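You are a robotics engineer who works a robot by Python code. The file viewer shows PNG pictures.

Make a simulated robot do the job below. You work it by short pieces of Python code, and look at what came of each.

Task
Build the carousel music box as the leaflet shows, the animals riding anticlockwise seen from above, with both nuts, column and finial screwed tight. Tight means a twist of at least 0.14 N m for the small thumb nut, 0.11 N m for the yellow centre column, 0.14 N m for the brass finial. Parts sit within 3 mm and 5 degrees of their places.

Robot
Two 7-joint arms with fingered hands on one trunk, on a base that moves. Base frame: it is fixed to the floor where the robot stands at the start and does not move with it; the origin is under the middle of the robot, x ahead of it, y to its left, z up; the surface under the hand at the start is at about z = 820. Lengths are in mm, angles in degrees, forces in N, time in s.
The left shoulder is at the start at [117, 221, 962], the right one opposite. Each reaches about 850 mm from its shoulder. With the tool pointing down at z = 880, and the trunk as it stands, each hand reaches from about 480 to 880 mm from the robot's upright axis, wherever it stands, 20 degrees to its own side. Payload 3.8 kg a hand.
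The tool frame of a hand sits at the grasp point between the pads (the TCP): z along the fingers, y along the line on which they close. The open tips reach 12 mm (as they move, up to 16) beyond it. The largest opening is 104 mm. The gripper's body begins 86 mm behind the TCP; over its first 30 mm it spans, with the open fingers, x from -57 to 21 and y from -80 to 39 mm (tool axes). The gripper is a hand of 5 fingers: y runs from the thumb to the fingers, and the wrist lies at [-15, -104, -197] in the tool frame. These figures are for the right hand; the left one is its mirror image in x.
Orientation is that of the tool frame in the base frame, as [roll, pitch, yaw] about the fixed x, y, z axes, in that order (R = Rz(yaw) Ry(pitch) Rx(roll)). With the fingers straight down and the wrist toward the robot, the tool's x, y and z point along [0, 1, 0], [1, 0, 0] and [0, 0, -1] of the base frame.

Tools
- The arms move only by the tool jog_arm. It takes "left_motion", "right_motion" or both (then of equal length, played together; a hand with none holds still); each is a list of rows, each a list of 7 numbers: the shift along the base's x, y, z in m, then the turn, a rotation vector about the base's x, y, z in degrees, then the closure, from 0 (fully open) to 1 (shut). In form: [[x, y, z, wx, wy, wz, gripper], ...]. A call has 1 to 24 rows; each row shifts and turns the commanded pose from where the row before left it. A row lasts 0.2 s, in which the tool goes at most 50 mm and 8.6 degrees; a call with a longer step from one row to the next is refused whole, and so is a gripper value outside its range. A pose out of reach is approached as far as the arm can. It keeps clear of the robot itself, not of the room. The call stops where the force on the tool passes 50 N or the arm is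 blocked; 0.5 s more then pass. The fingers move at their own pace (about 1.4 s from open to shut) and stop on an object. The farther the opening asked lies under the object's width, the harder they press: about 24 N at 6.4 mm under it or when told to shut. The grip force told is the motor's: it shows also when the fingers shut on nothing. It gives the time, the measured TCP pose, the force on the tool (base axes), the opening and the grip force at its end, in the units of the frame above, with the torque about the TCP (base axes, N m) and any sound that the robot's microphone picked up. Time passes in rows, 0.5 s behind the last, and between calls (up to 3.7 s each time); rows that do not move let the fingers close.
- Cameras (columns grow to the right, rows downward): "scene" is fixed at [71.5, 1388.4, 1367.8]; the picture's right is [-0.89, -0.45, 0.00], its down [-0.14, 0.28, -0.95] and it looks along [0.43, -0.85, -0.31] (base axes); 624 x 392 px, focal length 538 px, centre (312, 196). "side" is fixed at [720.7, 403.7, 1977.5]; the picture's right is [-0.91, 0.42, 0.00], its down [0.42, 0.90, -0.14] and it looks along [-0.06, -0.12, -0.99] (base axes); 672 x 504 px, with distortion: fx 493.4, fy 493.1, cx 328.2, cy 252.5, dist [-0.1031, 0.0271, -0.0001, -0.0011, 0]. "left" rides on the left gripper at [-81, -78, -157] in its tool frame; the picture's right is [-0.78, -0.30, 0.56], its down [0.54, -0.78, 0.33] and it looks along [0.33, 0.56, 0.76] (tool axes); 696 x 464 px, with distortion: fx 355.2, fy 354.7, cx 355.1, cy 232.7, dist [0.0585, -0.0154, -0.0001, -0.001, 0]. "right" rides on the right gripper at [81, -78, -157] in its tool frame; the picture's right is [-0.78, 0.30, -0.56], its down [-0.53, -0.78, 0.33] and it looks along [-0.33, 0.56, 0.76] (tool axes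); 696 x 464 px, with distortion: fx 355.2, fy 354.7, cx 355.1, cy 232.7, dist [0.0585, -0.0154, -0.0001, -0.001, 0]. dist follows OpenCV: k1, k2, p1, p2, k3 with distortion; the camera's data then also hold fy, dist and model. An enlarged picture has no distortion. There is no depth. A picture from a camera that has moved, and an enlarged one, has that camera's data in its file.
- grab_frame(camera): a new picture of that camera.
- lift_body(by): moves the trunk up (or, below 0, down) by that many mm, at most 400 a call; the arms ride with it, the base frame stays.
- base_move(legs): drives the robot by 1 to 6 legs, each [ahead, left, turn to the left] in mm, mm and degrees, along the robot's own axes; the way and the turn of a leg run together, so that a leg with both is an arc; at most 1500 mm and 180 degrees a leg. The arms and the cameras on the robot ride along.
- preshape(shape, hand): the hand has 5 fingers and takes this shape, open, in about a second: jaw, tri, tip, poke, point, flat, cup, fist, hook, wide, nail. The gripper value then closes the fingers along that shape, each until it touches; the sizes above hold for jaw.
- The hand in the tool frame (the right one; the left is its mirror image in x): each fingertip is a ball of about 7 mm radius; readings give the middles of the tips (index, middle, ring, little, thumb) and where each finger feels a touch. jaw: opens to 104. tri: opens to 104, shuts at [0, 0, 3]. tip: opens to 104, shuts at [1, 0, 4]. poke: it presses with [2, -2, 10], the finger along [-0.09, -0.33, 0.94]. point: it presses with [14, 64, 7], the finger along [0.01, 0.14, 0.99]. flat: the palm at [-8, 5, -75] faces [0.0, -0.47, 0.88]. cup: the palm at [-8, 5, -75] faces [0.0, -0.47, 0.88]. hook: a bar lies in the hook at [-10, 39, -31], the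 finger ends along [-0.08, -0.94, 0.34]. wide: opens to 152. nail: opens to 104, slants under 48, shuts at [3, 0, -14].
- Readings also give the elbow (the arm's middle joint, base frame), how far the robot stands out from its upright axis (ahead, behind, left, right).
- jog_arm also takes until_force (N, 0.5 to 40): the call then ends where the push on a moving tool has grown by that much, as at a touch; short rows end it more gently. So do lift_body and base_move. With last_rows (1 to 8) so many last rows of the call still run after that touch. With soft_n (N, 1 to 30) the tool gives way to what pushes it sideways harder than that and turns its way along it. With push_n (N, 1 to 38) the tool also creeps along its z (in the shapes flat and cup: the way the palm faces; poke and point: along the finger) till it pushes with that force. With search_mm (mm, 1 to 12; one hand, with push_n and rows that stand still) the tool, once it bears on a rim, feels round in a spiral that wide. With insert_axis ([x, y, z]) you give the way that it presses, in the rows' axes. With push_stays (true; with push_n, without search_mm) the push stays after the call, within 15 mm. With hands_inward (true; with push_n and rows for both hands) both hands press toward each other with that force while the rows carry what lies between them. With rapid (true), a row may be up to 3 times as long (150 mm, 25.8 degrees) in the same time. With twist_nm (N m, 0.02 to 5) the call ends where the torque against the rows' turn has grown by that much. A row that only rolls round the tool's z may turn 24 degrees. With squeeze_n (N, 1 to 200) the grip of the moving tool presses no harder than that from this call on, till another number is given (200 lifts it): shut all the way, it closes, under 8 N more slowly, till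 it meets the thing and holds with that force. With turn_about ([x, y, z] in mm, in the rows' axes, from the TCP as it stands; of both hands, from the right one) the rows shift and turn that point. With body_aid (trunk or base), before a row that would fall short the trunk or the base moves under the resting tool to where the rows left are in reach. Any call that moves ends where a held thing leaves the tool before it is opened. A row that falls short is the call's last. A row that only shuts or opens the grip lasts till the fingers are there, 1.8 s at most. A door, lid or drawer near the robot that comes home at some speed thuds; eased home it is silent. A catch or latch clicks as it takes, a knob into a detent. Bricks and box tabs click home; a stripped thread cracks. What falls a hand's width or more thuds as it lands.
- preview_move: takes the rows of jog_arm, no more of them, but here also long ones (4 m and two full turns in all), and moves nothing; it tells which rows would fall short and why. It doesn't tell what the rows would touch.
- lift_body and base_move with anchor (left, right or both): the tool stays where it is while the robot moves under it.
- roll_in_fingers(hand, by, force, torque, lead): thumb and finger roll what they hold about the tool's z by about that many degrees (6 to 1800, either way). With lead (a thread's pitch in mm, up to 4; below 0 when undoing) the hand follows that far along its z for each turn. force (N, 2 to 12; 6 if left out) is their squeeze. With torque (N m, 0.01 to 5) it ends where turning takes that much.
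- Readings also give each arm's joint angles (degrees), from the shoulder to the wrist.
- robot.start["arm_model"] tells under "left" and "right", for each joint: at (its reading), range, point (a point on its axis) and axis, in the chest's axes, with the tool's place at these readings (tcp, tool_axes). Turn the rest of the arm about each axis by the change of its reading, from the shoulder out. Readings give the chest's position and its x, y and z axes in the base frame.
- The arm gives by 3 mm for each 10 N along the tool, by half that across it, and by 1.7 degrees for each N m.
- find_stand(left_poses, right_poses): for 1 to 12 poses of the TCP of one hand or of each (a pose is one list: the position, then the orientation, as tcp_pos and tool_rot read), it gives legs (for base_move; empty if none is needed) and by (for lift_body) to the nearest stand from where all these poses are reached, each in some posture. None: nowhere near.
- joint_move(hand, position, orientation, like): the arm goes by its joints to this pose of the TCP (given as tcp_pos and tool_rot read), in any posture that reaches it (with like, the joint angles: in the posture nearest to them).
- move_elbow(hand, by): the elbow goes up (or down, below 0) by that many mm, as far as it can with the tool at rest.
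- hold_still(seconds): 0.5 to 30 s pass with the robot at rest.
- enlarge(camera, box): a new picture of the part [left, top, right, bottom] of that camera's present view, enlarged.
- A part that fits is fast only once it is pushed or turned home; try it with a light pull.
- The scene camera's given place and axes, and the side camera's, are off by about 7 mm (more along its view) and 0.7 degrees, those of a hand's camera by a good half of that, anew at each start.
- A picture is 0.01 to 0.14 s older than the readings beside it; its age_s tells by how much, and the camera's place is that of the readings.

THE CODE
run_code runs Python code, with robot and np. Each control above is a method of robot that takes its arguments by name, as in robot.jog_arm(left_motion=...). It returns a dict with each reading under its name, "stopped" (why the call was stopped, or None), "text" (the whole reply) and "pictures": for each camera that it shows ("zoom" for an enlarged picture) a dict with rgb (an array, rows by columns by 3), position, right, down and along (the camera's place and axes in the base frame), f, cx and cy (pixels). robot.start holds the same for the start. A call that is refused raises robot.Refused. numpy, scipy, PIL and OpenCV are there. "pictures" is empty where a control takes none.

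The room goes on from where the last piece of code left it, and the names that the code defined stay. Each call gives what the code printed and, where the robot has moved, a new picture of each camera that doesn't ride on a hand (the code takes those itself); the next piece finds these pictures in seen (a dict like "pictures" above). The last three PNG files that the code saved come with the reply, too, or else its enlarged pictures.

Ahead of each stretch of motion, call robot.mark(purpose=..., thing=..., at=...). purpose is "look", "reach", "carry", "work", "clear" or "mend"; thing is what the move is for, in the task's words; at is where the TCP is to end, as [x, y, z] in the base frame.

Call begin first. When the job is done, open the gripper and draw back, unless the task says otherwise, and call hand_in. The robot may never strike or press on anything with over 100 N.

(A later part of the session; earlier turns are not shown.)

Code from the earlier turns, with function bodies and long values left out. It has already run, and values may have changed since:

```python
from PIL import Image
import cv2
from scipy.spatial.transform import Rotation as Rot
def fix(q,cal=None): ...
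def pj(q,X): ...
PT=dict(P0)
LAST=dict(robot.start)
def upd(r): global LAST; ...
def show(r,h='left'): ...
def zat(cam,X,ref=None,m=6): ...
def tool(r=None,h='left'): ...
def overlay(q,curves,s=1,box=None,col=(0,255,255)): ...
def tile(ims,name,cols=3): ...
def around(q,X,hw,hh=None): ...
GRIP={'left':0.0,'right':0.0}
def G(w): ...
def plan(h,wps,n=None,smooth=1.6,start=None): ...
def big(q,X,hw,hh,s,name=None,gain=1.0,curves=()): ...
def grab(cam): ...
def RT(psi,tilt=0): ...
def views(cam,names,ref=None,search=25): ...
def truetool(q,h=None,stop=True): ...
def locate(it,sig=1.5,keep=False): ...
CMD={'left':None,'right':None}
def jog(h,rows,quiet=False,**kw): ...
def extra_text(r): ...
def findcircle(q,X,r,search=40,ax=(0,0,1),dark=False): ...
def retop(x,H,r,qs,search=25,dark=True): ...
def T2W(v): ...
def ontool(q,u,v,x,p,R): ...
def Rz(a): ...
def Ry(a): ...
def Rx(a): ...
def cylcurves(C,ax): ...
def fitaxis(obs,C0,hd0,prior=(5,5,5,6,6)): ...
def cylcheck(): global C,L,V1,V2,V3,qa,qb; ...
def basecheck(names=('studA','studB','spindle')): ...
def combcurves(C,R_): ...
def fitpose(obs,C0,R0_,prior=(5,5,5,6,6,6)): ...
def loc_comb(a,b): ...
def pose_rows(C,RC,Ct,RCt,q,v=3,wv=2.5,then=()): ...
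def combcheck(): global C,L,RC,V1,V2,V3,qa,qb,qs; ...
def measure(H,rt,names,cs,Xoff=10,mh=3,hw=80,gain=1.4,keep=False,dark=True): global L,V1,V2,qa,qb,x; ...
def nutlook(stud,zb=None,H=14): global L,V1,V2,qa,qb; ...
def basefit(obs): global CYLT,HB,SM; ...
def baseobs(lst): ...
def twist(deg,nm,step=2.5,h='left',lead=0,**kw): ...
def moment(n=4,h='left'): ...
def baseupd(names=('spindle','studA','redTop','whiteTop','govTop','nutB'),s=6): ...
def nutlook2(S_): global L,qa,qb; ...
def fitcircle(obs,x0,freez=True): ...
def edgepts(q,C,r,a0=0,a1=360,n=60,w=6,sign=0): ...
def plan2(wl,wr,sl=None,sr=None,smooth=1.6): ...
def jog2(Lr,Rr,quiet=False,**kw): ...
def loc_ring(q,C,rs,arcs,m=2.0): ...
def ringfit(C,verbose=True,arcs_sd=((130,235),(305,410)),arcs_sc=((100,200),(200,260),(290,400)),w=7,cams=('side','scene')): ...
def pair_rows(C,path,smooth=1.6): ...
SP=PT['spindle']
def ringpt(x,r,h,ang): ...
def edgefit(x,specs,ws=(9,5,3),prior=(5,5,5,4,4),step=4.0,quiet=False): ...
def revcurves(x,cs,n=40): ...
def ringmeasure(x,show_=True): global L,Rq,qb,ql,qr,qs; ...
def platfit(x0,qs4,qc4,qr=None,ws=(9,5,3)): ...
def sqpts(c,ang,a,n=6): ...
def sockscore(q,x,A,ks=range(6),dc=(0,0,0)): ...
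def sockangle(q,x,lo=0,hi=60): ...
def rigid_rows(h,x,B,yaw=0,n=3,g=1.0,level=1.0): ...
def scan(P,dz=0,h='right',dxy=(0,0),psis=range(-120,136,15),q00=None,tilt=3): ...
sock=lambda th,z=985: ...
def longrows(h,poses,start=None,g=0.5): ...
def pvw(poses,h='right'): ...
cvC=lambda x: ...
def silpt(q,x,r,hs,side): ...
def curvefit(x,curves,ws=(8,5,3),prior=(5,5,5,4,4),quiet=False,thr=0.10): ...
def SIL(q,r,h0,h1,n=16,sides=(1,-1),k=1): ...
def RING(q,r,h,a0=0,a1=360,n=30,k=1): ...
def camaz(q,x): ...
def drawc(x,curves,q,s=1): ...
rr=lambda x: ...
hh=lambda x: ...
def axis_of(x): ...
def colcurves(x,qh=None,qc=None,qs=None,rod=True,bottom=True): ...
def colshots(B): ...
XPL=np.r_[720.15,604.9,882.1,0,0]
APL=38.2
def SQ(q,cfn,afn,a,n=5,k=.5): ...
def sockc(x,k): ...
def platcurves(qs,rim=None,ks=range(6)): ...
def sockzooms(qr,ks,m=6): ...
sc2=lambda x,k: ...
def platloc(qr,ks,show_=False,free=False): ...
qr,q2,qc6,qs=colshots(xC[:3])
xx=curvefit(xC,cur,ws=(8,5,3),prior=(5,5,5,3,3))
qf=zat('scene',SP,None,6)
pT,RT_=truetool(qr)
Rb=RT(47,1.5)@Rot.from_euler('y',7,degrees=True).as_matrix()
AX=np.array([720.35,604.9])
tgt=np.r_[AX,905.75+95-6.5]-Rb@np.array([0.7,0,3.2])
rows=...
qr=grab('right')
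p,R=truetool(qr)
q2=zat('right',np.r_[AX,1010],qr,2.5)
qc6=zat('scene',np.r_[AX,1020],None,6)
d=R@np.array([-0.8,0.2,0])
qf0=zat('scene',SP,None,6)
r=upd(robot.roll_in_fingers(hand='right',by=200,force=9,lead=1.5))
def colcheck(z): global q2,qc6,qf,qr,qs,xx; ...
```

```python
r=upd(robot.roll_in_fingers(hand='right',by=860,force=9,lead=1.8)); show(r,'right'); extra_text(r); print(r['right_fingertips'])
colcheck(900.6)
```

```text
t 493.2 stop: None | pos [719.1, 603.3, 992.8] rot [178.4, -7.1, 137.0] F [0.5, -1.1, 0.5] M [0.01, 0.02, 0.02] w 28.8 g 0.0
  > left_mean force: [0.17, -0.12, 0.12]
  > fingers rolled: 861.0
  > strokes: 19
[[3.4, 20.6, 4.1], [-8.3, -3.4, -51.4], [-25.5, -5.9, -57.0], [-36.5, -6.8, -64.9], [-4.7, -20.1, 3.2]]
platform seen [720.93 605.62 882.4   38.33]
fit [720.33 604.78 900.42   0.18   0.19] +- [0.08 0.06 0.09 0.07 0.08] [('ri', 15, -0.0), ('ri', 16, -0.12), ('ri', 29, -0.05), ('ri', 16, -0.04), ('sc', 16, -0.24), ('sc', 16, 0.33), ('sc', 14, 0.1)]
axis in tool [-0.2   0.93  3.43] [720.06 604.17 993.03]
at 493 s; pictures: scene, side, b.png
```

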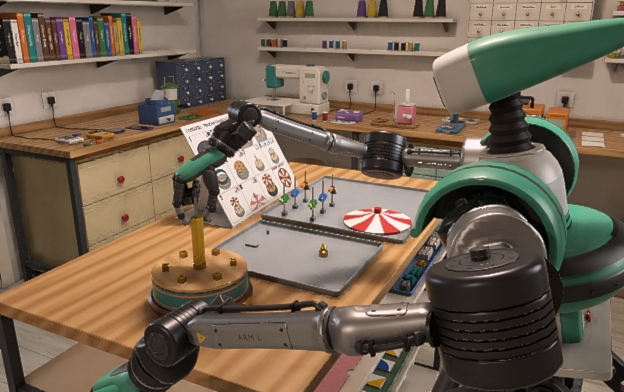

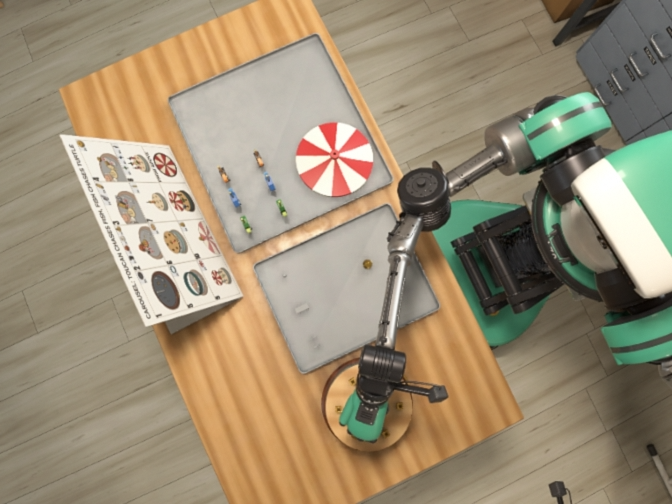

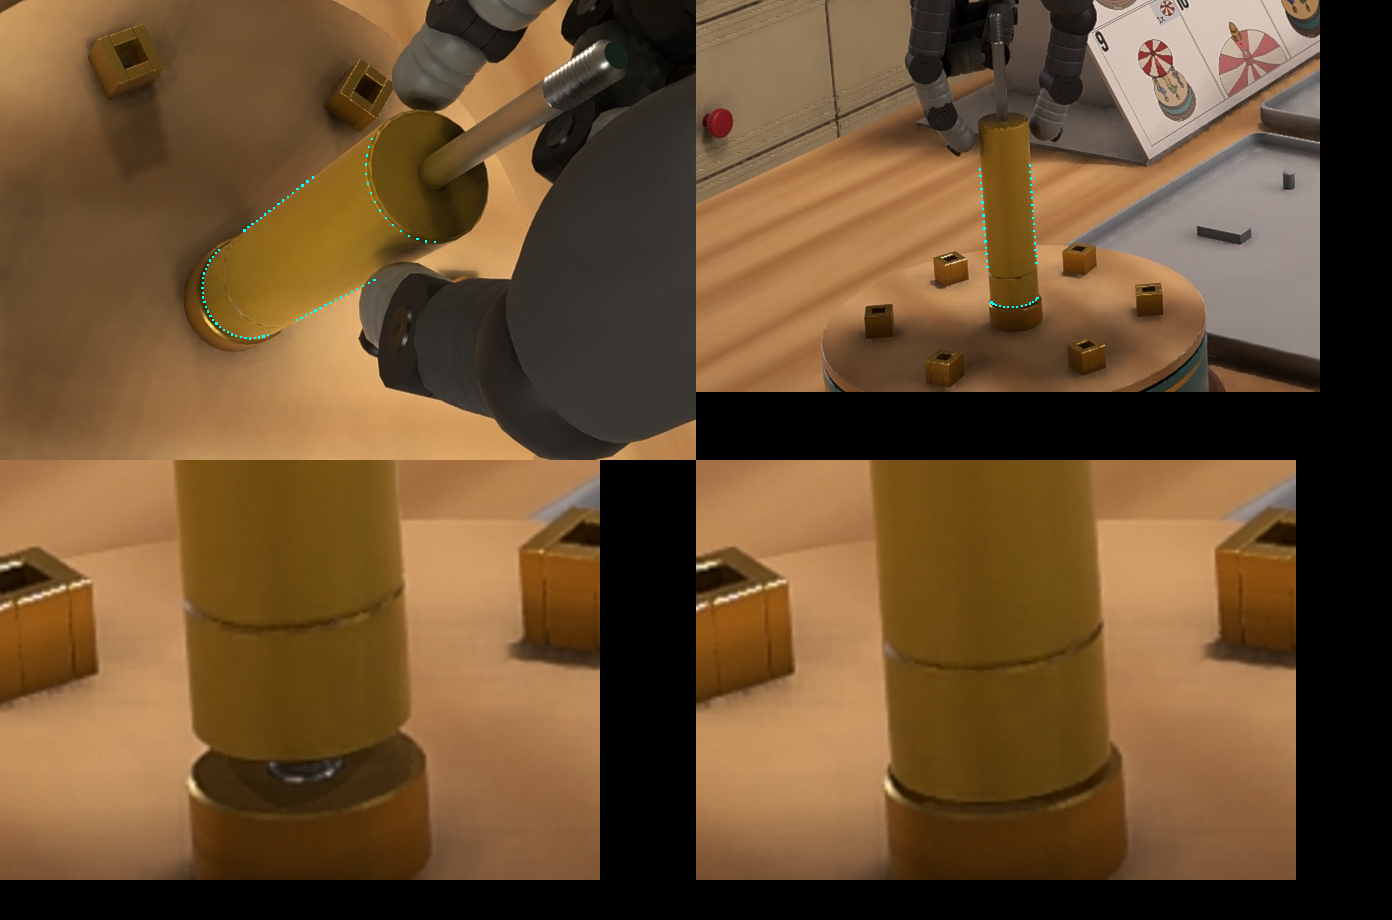

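```python
qf0=qf
r=upd(robot.roll_in_fingers(hand='right',by=135,force=9,lead=1.5)); show(r,'right'); extra_text(r); print(r['right_fingertips'])
colcheck(900.3)
def vshift(qa,qb,X,hw=30,hh=14):
    u,v=pj(qa,X)[0]; u,v=int(u),int(v); A=qa['rgb'][v-hh:v+hh,u-hw:u+hw].astype(np.float32).mean(2); B=qb['rgb'].astype(np.float32).mean(2); best=[]
    S=np.arange(-10,10.01,.1)
    for s in S:
        X_,Y_=np.meshgrid(np.arange(u-hw,u+hw),np.arange(v-hh,v+hh)+s); Bs=cv2.remap(B,X_.astype(np.float32),Y_.astype(np.float32),cv2.INTER_CUBIC); best.append(np.std(A-Bs))
    return S[int(np.argmin(best))]/np.linalg.norm(pj(qa,np.array(X)+[0,0,1])[0]-pj(qa,X)[0])
fc=fix(qf)['position']-SP; fc[2]=0; fc/=np.linalg.norm(fc)
print('seam sank',vshift(qf0,qf,np.r_[AX,915.5]+11.9*fc))
```

```text
t 517.7 stop: None | pos [716.4, 599.5, 990.9] rot [179.7, -7.2, 127.7] F [-0.2, -0.2, -0.2] M [0.0, -0.01, 0.04] w 23.0 g 0.2
  > left_mean force: [-0.26, -0.21, -0.07]
  > fingers rolled: 135.0
  > strokes: 4
[[1.4, 23.1, 3.9], [-7.4, -2.7, -59.4], [-25.1, -4.9, -65.1], [-36.8, -5.1, -70.7], [-2.2, -15.4, 3.4]]
platform seen [721.58 606.27 882.36  38.29]
fit [719.6  604.93 900.38   0.81  -0.04] +- [0.16 0.09 0.09 0.12 0.11] [('ri', 14, 0.01), ('ri', 16, -0.05), ('ri', 30, 0.16), ('ri', 16, -0.02), ('sc', 16, -0.38), ('sc', 16, 0.16), ('sc', 14, 0.01)]
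axis in tool [1.94 5.5  3.71] [717.93 599.6  991.5 ]
seam sank 0.17867411214662648
at 518 s; pictures: scene, side, b.png
```

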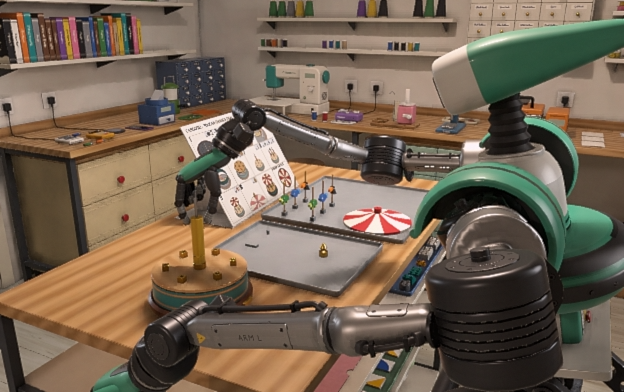

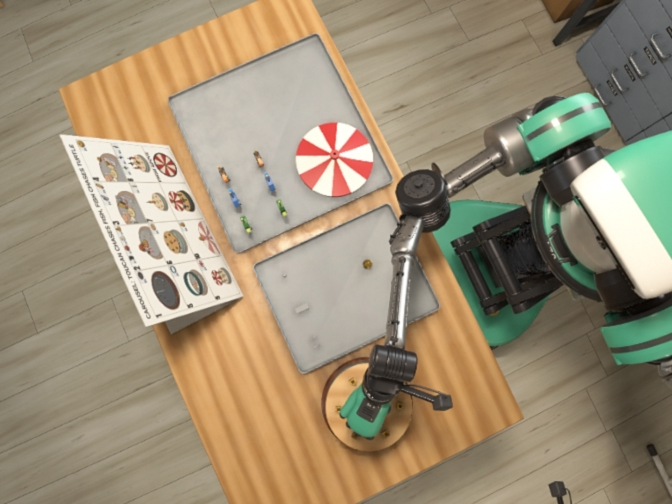

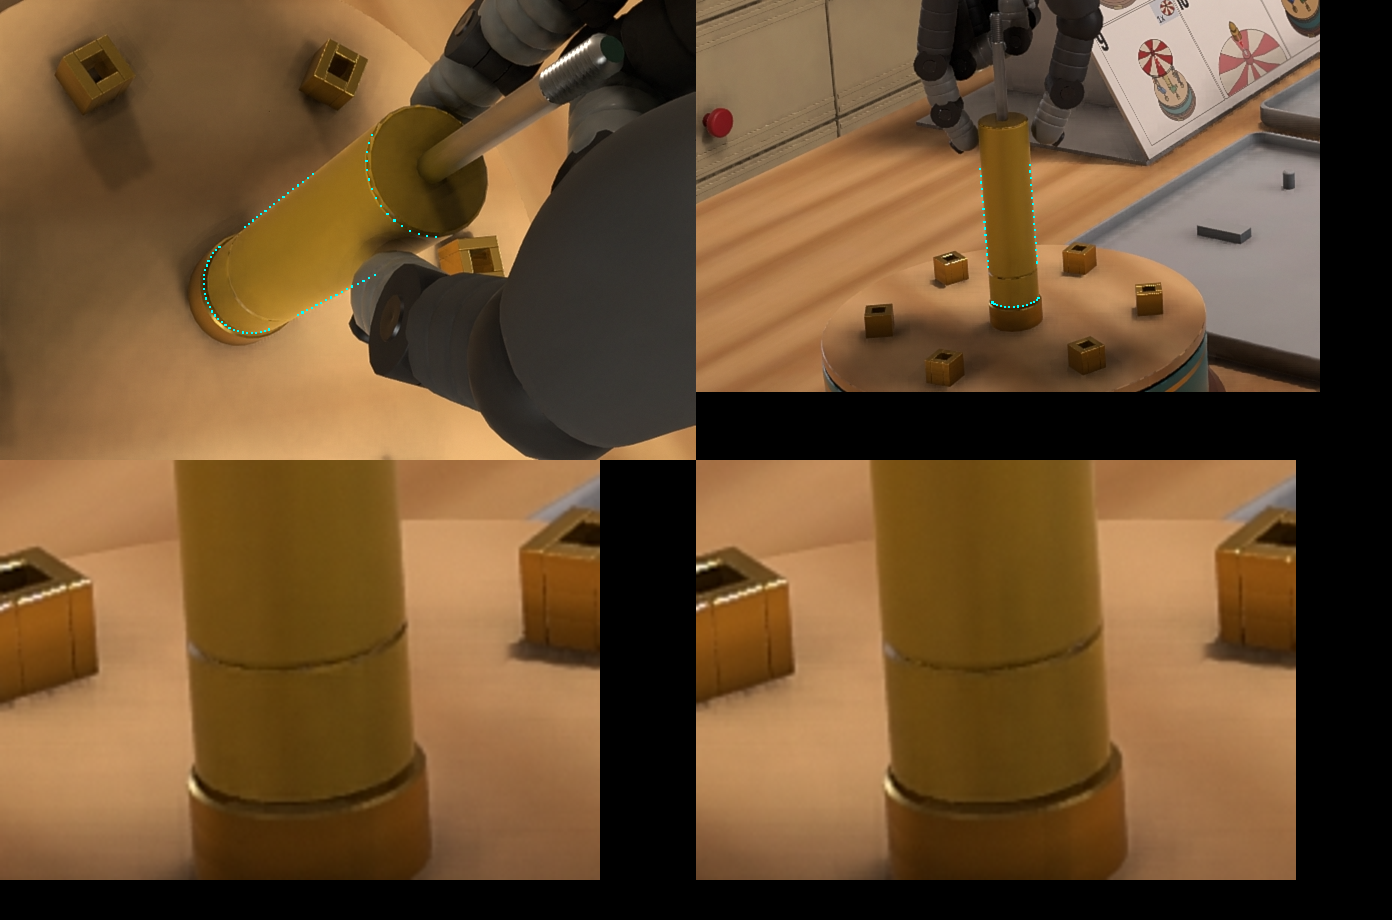

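```python
GRIP['right']=G(25); pT,RT_=truetool(qr)
Rb=RT(60,1.5)@Rot.from_euler('y',5,degrees=True).as_matrix(); R3=RT(62,1.5); tgt=np.r_[AX,988.0]-R3@np.array([0.3,0.9,3.7])
robot.mark(purpose='reach',thing='yellow centre column',at=tgt.round().tolist())
rows=plan('right',[dict(d=[0.5,2,1],g=G(40),t=1.0),dict(p=tgt+[0,0,14],R=Rb,g=G(60),t=3)],start=(pT,RT_),smooth=1.0); jog('right',rows,quiet=True)
r=upd(robot.preshape(shape='tri',hand='right')); GRIP['right']=0; show(r,'right')
rows=plan('right',[dict(p=tgt+[0,0,4],R=R3,g=G(42),t=3),dict(p=tgt,g=G(34),t=1.5)],start=(tgt+[0,0,14],Rb),smooth=1.0); jog('right',rows)
print(LAST["right joints allow a turn about the tool's z of"])
qr=grab('right'); platloc(qr,[1,2,3,4]); p,R=truetool(qr); print(p,'axis in tool',R.T@(np.r_[AX,p[2]-3.7]-p),LAST['right_fingertips'])
q2=zat('right',np.r_[AX,1000],qr,2.5); qc6=zat('scene',np.r_[AX,1010],None,6)
tile([overlay(q_,revcurves(np.r_[AX,900.3,0,0],[(11.9,94.4),(2,149.3)])) for q_ in(q2,qc6)],'b.png',2)
```

```text
t 520.1 stop: None | pos [719.1, 604.6, 1005.2] rot [178.3, -4.9, 150.4] F [-1.4, 0.2, 0.2] M [0.02, 0.0, -0.02] w 100.9 g 0.1
t 522.0 stop: None | pos [717.6, 603.8, 991.2] rot [178.2, 0.0, 152.1] F [-1.1, -0.4, 0.3] M [0.03, 0.0, 0.0] w 34.7 g 0.1
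  read-cmd [-6.16 -3.35 -4.45]
[90.0, -20.0]
platform seen [720.39 605.   881.55  38.32]
[718.95 604.04 992.41] axis in tool [-0.84  1.3   3.74] [[10.4, 23.0, 4.1], [-8.5, 23.3, 4.4], [-25.1, -7.1, -55.7], [-36.3, -7.9, -61.9], [-0.2, -25.2, 3.3]]
at 522 s; pictures: scene, side, b.png
```

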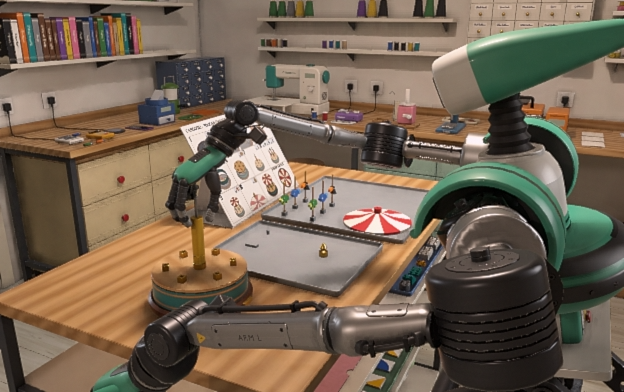

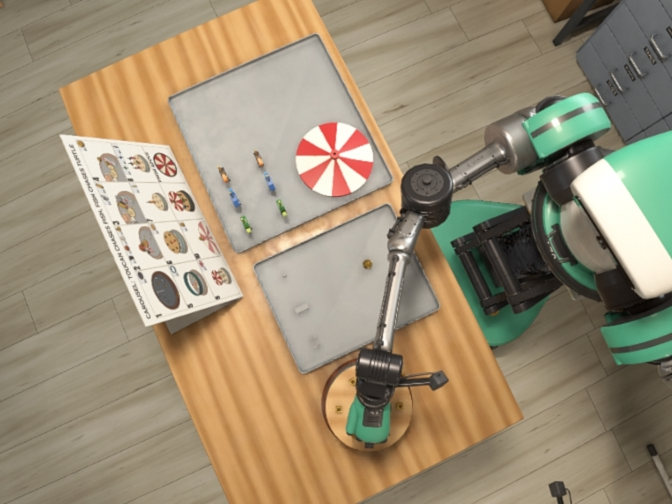

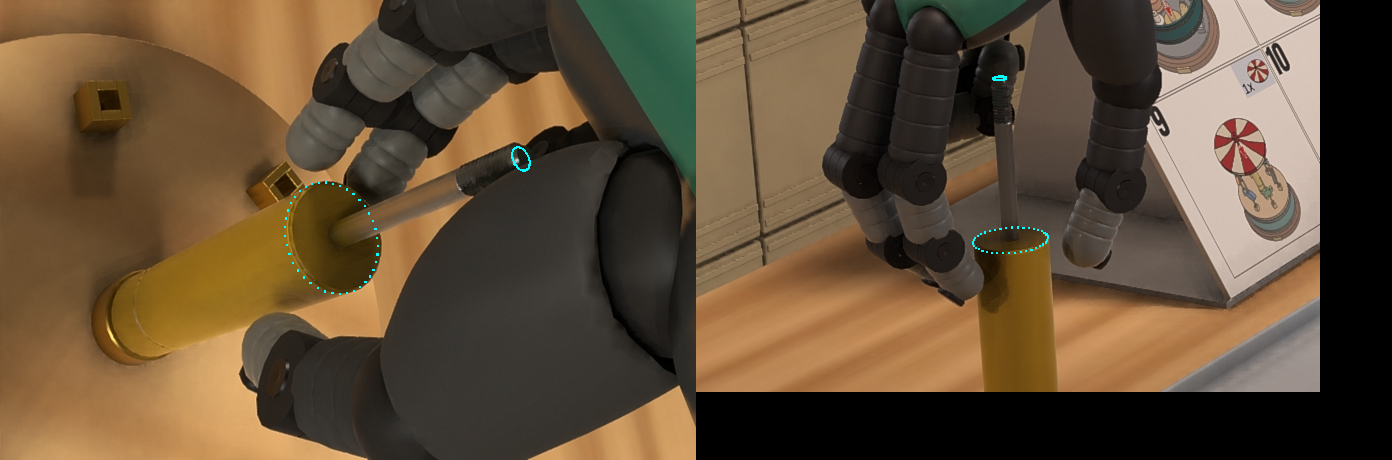

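```python
CMD['right']=tool(h='right')
robot.mark(purpose='work',thing='yellow centre column',at=[720,604,992])
d=R@np.array([-1.5,1.1,0]); d[2]=-0.5
rows=[[*(d/1000),0,0,0,G(30)],[0,0,0,0,0,0,1.0]]+[[0,0,0,0,0,0,1.0]]*4+[[0,0,0,0,0,-8.4,1.0]]*7
a0=LAST['right_tool_rot'][2]; qf0=zat('scene',SP,None,6)
r=jog('right',rows,twist_nm=0.165,squeeze_n=20); print('turned',a0-r['right_tool_rot'][2],r['right_fingertips'])
qf=zat('scene',SP,None,6); print('seam sank',vshift(qf0,qf,np.r_[AX,915.5]+11.9*fc))
qr=grab('right'); q2=zat('right',np.r_[AX,1000],qr,2.5)
tile([Image.fromarray(q2['rgb']),big(qf0,SP,100,70,3)[0],big(qf,SP,100,70,3)[0]],'b.png',3)
```

```text
t 525.9 stop: None | pos [720.0, 600.0, 991.2] rot [178.1, 0.3, 93.2] F [-6.6, -7.1, -0.3] M [-0.01, 0.02, 0.1] w 11.4 g 20.1
  > right_touch: [[8.8, 9.8, 4.0], -, -, -, [-0.3, -11.2, 1.5]]
  read-cmd [ 0.56 -4.07  0.5 ]
turned 58.89999999999999 [[9.8, 13.8, 3.9], [-10.0, 5.3, 0.5], [-24.8, -4.0, -65.7], [-36.9, -4.6, -70.6], [-3.3, -14.5, 1.3]]
seam sank 2.3227634579062975
at 526 s; pictures: scene, side
```

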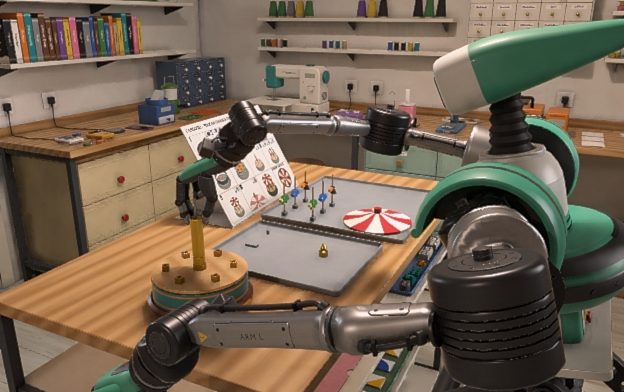

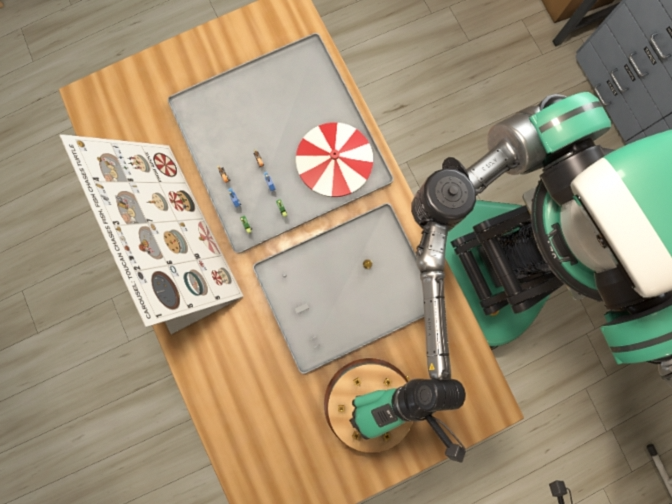

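```python
qc4=zat('scene',np.r_[AX,930],None,3); qs4=zat('side',np.r_[AX,880],None,4); qc6=zat('scene',np.r_[AX,1000],None,6)
cv_=revcurves(np.r_[AX,900.3,0,0],[(11.9,94.4),(2,149.3)])+revcurves(XPL,[(93.9,5.8)],90)
tile([overlay(q_,cv_) for q_ in(qc4,qs4,q2,qc6)],'a.png',2)
xp=platfit(XPL,qs4,qc4); print(LAST['right_joint angles'])
```

```text
fit [715.98 609.78 882.47   0.25  -0.04] +- [0.05 0.06 0.05 0.04 0.04] [('si', 46, 0.14), ('sc', 77, 0.21), ('sc', 30, 0.14)]
[112.6, -5.4, -85.8, 60.4, 62.5, -80.1, 63.6]
at 526 s; pictures: a.png
```

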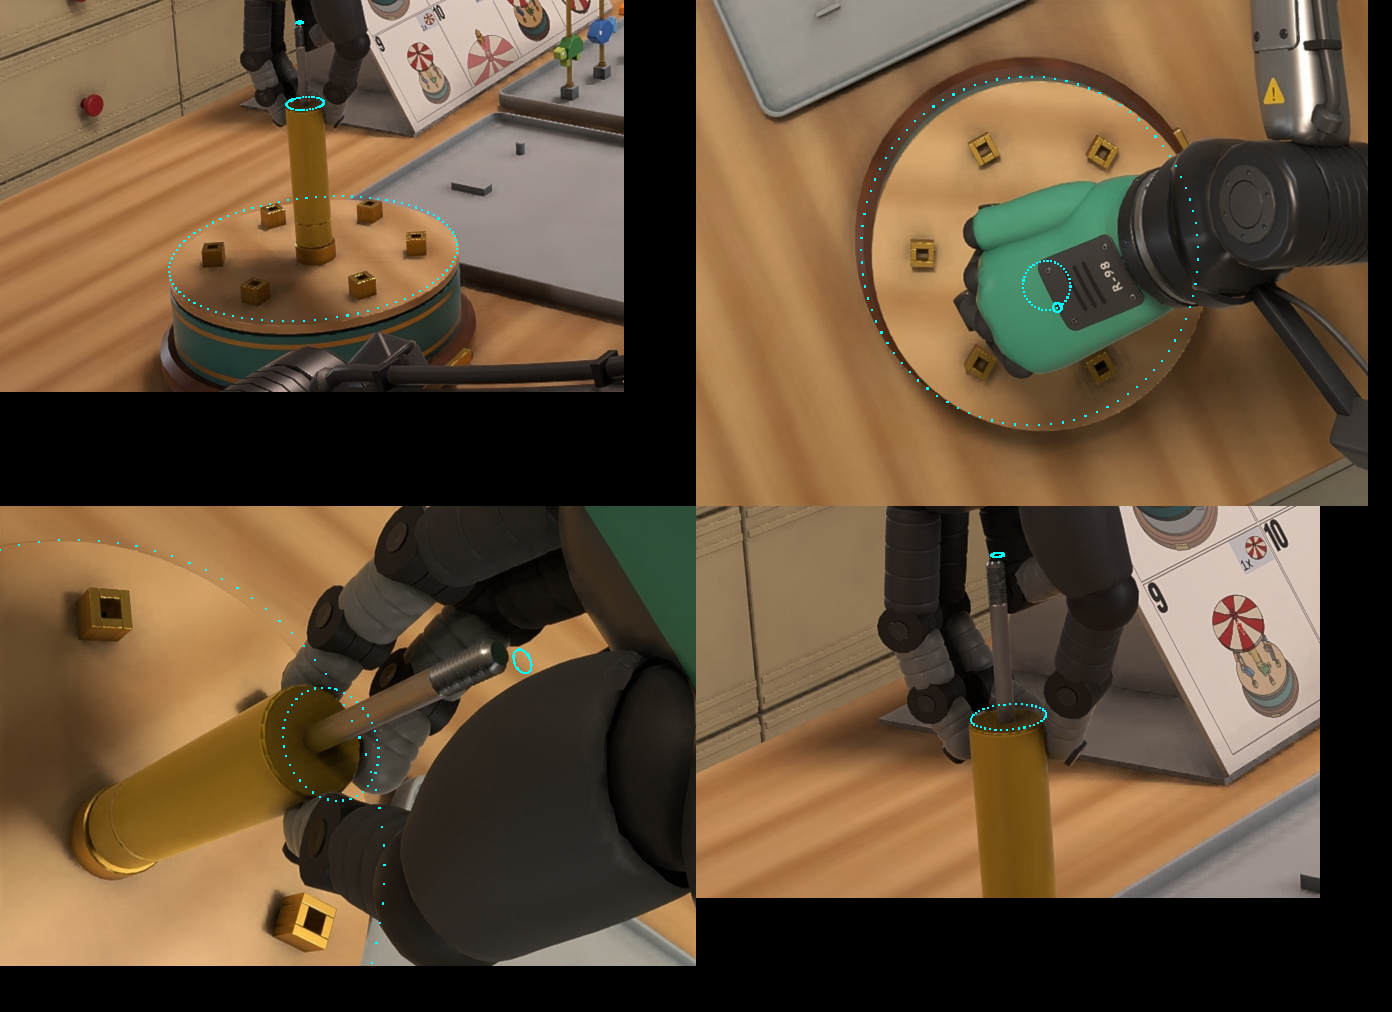

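```python
AX=np.array([716.2,609.7]); R3=RT(40,1.5); tgt=np.r_[AX,987.5]-R3@np.array([0.3,0.2,3.7])
robot.mark(purpose='mend',thing='yellow centre column',at=tgt.round().tolist())
r=jog('right',[[0,0,0,0,0,0,G(38)]],quiet=True); show(r,'right')
rows=plan('right',[dict(p=tgt,R=R3,g=G(33),wv=8.4)],smooth=1.0); r=jog('right',rows)
def replat(cams=('side','scene')):
    global XPL,APL,AX,qs4,qc4
    qc4=zat('scene',XPL[:3],None,4); qs4=zat('side',XPL[:3],None,4)
    xp=platfit(np.r_[AX,882.1,0,0],qs4,qc4); a1=sockangle(qs4,xp,APL-15,APL+15); print('angle',a1)
    XPL=np.r_[xp[:2],882.1,0,0]; APL=a1; AX=xp[:2].copy(); return xp
replat()
qr=grab('right'); xp=platloc(qr,[1,2,3],True); APL=xp[5]
def colaxis(qr):
    q2=zat(qr['cam'],np.r_[AX,990],qr,3); x=np.r_[AX,900.3,0,0]; az=camaz(q2,x)
    cur=SIL(q2,11.9,18,60)+RING(q2,11.9,94.4,az-70,az+70,24)+SIL(q2,2.85,112,130,10,k=.6)
    x=curvefit(x,cur,ws=(10,6,3),prior=(5,5,.2,.1,.1)); p,R=truetool(qr); a=R.T@(np.r_[x[:2],p[2]-3.7]-p); print('true',p,'axis in tool',a)
    return a,R,drawc(x,cur,q2)
a,R,im=colaxis(qr); print(LAST['right_fingertips'])
tile([im,overlay(qs4,revcurves(XPL,[(93.9,5.8)],90))],'b.png',2)
```

```text
t 528.4 stop: None | pos [719.9, 600.9, 989.4] rot [178.2, 0.3, 93.5] F [-0.5, 0.0, 0.0] M [0.0, 0.01, 0.0] w 37.7 g 0.1
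t 530.2 stop: None | pos [717.4, 612.1, 994.2] rot [178.5, 0.0, 129.7] F [0.5, 0.0, 0.7] M [0.0, -0.05, 0.01] w 33.8 g 0.0
  read-cmd [ 1.69 -0.35  1.71]
fit [714.58 611.04 882.06  -0.05  -0.08] +- [0.05 0.05 0.05 0.05 0.03] [('si', 50, 0.14), ('sc', 76, 0.25), ('sc', 30, 0.1)]
angle 32.99999999999997
platform seen [714.58 611.66 881.68  33.16]
fit [714.99 611.19 900.32   0.93  -0.16] +- [0.61 0.08 0.2  0.37 0.05] [('ri', 14, 0.02), ('ri', 16, -0.01), ('ri', 24, 0.03), ('ri', 10, -0.09), ('ri', 10, 0.09)]
true [717.92 612.68 994.75] axis in tool [ 0.72 -3.31  3.61]
[[8.1, 23.9, 3.8], [-9.4, 24.3, 4.3], [-25.7, -7.1, -55.3], [-35.3, -8.6, -62.0], [-0.2, -25.6, 2.3]]
at 530 s; pictures: scene, side, c.png, b.png
```

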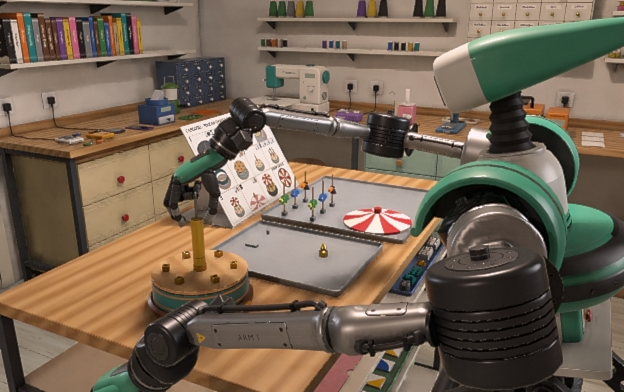

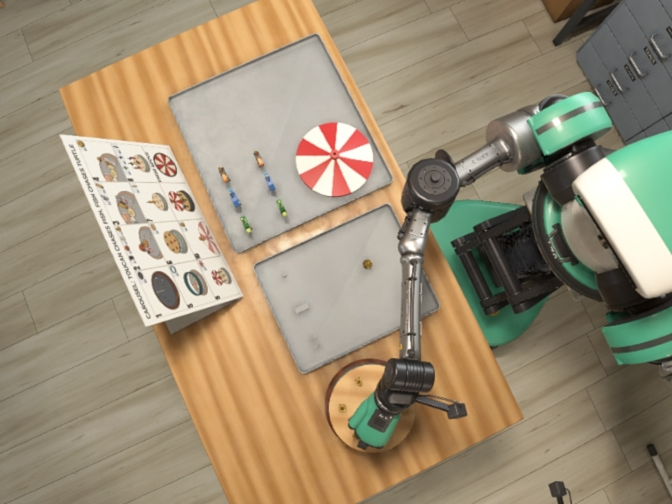

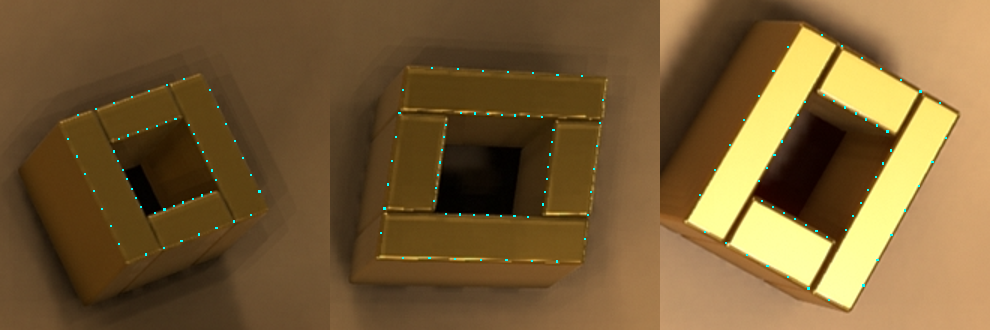

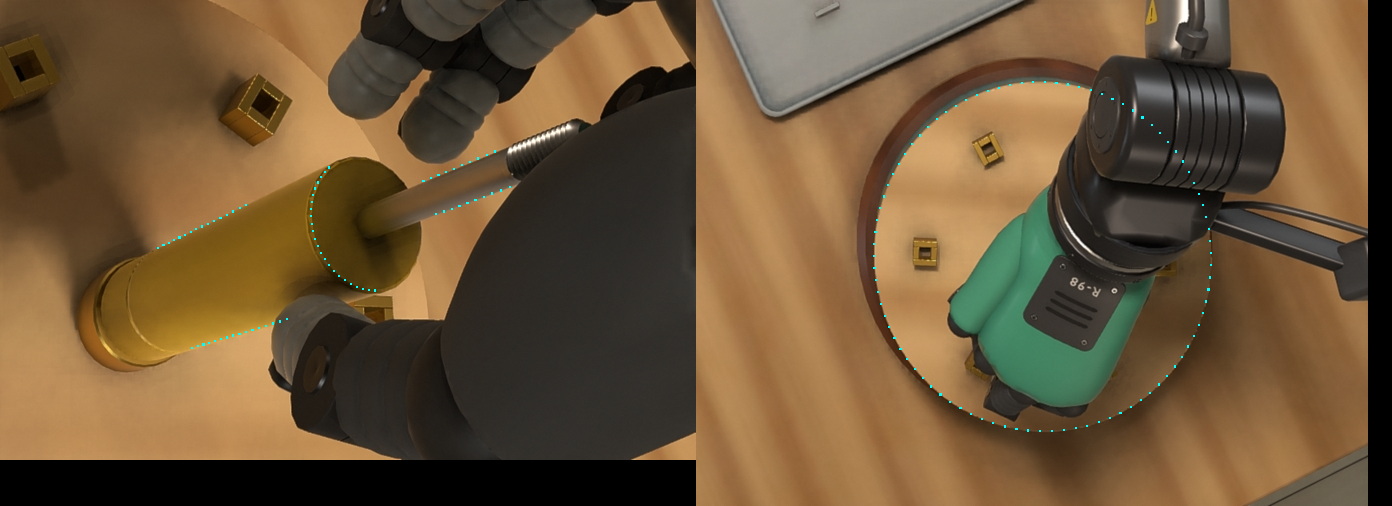

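```python
def colfull(qr):
    x=np.r_[AX,900.4,0,0]; q2=zat(qr['cam'],np.r_[AX,975],qr,2.8); qc6=zat('scene',np.r_[AX,960],None,4); az=camaz(q2,x); azc=camaz(qc6,x)
    cur=SIL(q2,11.9,18,60)+RING(q2,11.9,0.6,az-80,az+80)+RING(q2,11.9,94.4,az-70,az+70,24)+RING(q2,11.9,94.4,az+100,az+150,10)+SIL(q2,2.85,112,130,10,k=.6)+SIL(qc6,11.9,18,75)+RING(qc6,11.9,0.6,azc-70,azc+70,14)
    x=curvefit(x,cur,ws=(10,6,3),prior=(5,5,2,2,2)); p,R=truetool(qr); a=R.T@(x[:3]+axis_of(x)*(p[2]-3.7-x[2])-p); print('true',p,'axis in tool',a)
    tile([drawc(x,cur,q2),drawc(x,cur,qc6)],'b.png',2); return a,R
a,R=colfull(qr)
qp=zat('scene',np.r_[AX,840]+[-105,0,0],None,6); Image.fromarray(qp['rgb']).save('a.png')
```

```text
fit [713.74 611.26 900.13   1.18  -0.17] +- [0.08 0.06 0.14 0.07 0.04] [('ri', 14, -0.11), ('ri', 16, 0.05), ('ri', 29, 0.11), ('ri', 24, 0.1), ('ri', 10, 0.1), ('ri', 10, -0.12), ('ri', 10, 0.05), ('sc', 16, -0.62), ('sc', 16, 0.0), ('sc', 14, -0.13)]
true [717.92 612.68 994.75] axis in tool [ 0.16 -2.95  3.64]
at 530 s; pictures: b.png, a.png
```

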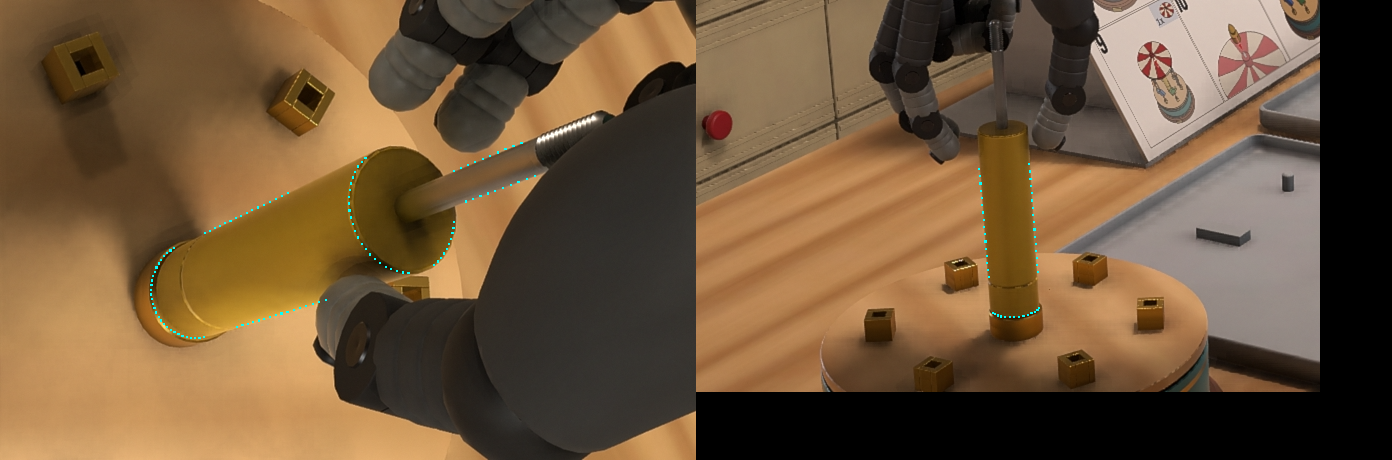

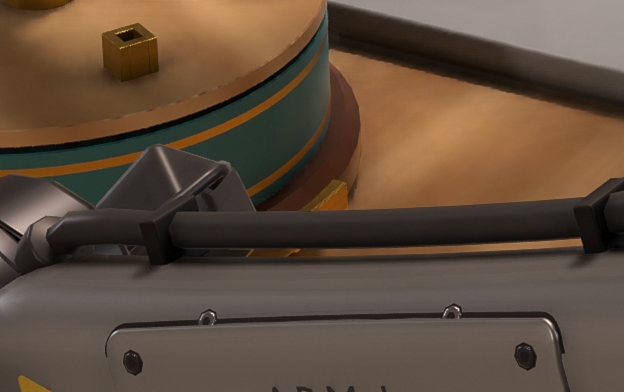

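```python
qa=zat('scene',np.r_[AX,930],None,6); qb=zat('scene',np.r_[AX,1010],None,6); x=np.r_[AX,900.4,0,0]
def midline(q,r,h0,h1,k=1):
    xs=curvefit(np.r_[AX,900.4,0,0,r],SIL(q,lambda x:x[5],h0,h1,12,k=k),ws=(8,5,3),prior=(3,3,.01,.001,.001,1),quiet=True)
    v=fix(q)['position']-xs[:3]; n=np.cross([0,0,1],v); n/=np.linalg.norm(n); return round(float((xs[:3]-x[:3])@n),2),round(xs[5],2),xs[3:5].round(2)
print('boss',midline(qa,12.9,-10,-2)); print('low',midline(qa,11.9,18,35)); print('mid',midline(qa,11.9,40,60)); print('hi',midline(qb,11.9,62,80)); print('rod',midline(qb,2.85,104,125,.5))
cv_=[fn(x) for q_,fn in SIL(qa,11.9,2,94,30)+SIL(qa,2.85,97,149,20)+SIL(qa,12.9,-11,-1,6)]
tile([overlay(qa,cv_,2,around(qa,np.r_[AX,930],100,190)),overlay(qb,cv_,2,around(qb,np.r_[AX,1010],100,190))],'a.png',2)
```

```text
boss (0.0, np.float64(12.88), array([0., 0.]))
low (-0.41, np.float64(11.7), array([0., 0.]))
mid (-0.42, np.float64(11.7), array([-0., -0.]))
hi (-0.42, np.float64(11.73), array([ 0., -0.]))
rod (-0.4, np.float64(2.63), array([0., 0.]))
at 530 s; pictures: a.png
```

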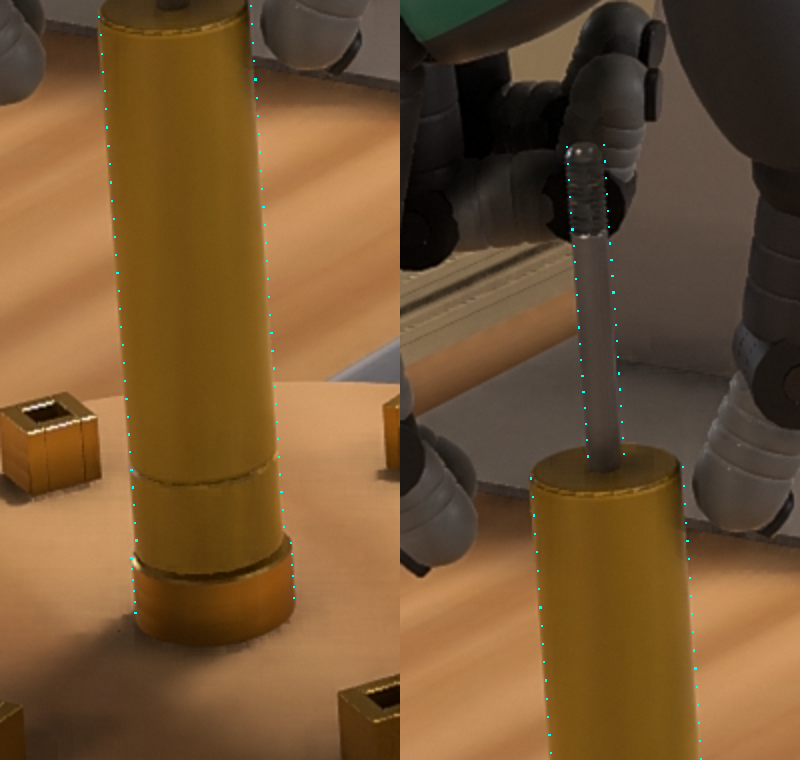

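```python
robot.mark(purpose='work',thing='yellow centre column',at=[715,611,992])
d=R@np.array([1.2,-3.0,0]); d[2]=-3.0
rows=[[*(d/2000),0,0,0,G(32)],[*(d/2000),0,0,0,G(30)],[0,0,0,0,0,0,G(30)],[0,0,0,0,0,0,1.0]]+[[0,0,0,0,0,0,1.0]]*3+[[0,0,0,0,0,-8.4,1.0]]*4
a0=LAST['right_tool_rot'][2]
r=jog('right',rows,twist_nm=0.15,squeeze_n=19); print('turned',a0-r['right_tool_rot'][2],r['right_fingertips'])
qr=grab('right'); q2=zat('right',np.r_[AX,1000],qr,2.5); qc4=zat('scene',np.r_[AX,930],None,3)
cv_=revcurves(np.r_[AX,900.3,0,0],[(11.9,94.4),(2,149.3)])+revcurves(XPL,[(93.9,5.8)],90)
tile([overlay(q_,cv_) for q_ in(q2,qc4)],'a.png',2)
```

```text
t 533.5 stop: stopped in row 11 (right hand): the torque grew by the amount asked; the commanded pose is now the measured one | pos [713.3, 611.7, 989.5] rot [178.5, -0.3, 103.2] F [-0.6, 1.4, -0.4] M [-0.01, 0.0, 0.14] w 15.3 g 19.6
  > right_touch: [[6.6, 8.5, 3.9], [-6.9, 10.2, 3.7], -, -, [-1.8, -11.9, 2.4]]
  read-cmd [0. 0. 0.]
turned 26.499999999999986 [[10.9, 10.9, 4.9], [-9.3, 14.3, 2.9], [-24.9, -4.2, -65.9], [-36.4, -4.5, -69.9], [-2.3, -17.1, 2.0]]
at 533 s; pictures: scene, side, a.png
```

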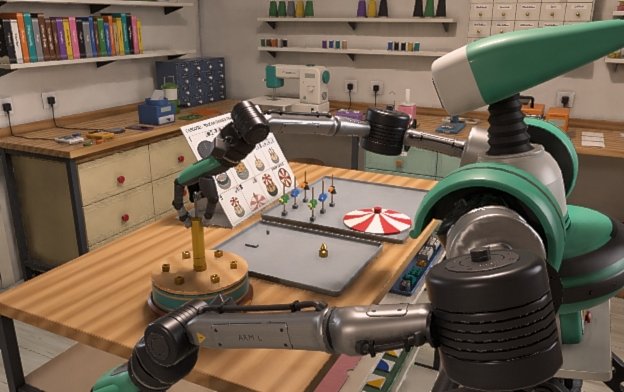

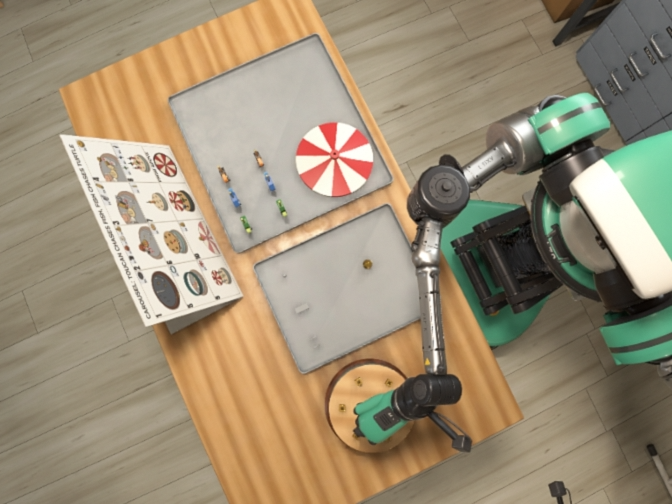

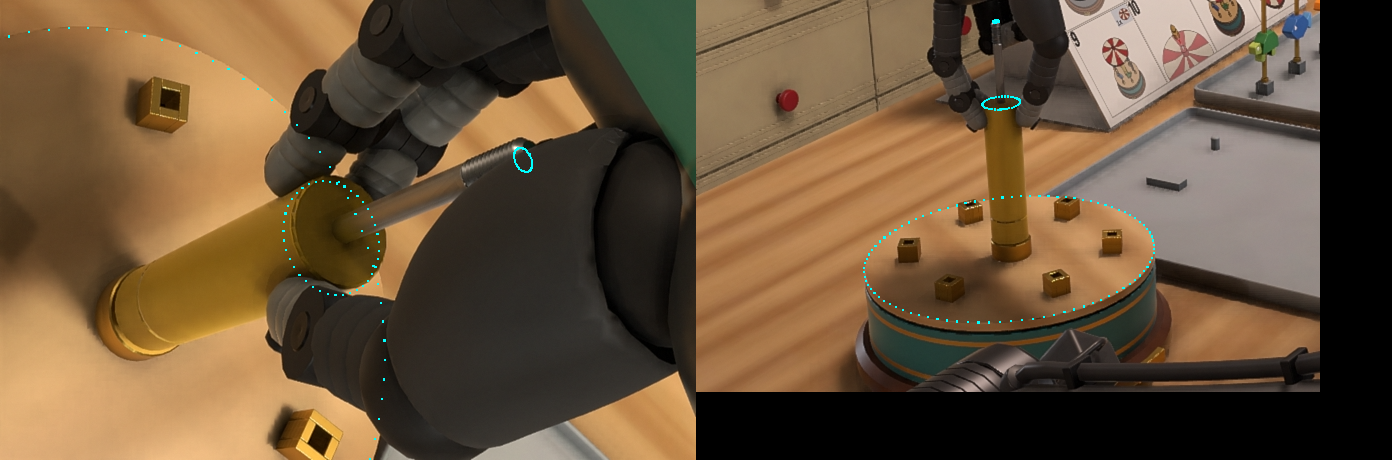

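```python
robot.mark(purpose='clear',thing='yellow centre column',at=[725,560,1005])
p,R=tool(h='right'); ex=-R[:,0]; ex[2]=0
rows=plan('right',[dict(g=G(42),t=1.5),dict(p=p+ex*12+[0,0,6],t=1.0),dict(p=p+ex*50+[0,0,18],v=25)],smooth=0.8); jog('right',rows,quiet=True)
T=PT['turF']; Rk=RT(-2,4.5); tgt=np.r_[T[:2],914.5]-Rk@np.array([0.8,0.6,3.6])
robot.mark(purpose='reach',thing='turtle',at=tgt.round().tolist())
rows=plan('right',[dict(p=[tgt[0]-8,tgt[1]+60,985],R=Rk,v=46),dict(p=tgt+[0,0,42],v=30)],start=CMD['right']); jog('right',rows,quiet=True)
r=upd(robot.preshape(shape='tip',hand='right')); GRIP['right']=0; show(r,'right')
replat()
qr=grab('right'); q1=zat('right',np.r_[T[:2],875],qr,3); q2=zat('scene',np.r_[T[:2],875],None,6); q3=zat('right',np.r_[T[:2],838],qr,6)
tile([Image.fromarray(q_['rgb']) for q_ in(qr,q1,q2,q3)],'a.png',2)
```

```text
t 539.3 stop: None | pos [803.5, 119.3, 960.3] rot [175.6, -0.2, 88.0] F [-0.4, 0.1, -0.7] M [0.01, 0.01, 0.0] w 97.8 g 0.1
fit [714.56 611.04 881.96  -0.    -0.01] +- [0.04 0.04 0.04 0.04 0.03] [('si', 55, 0.13), ('sc', 78, 0.13), ('sc', 30, 0.12)]
angle 33.16081371515668
at 539 s; pictures: scene, side, a.png
```

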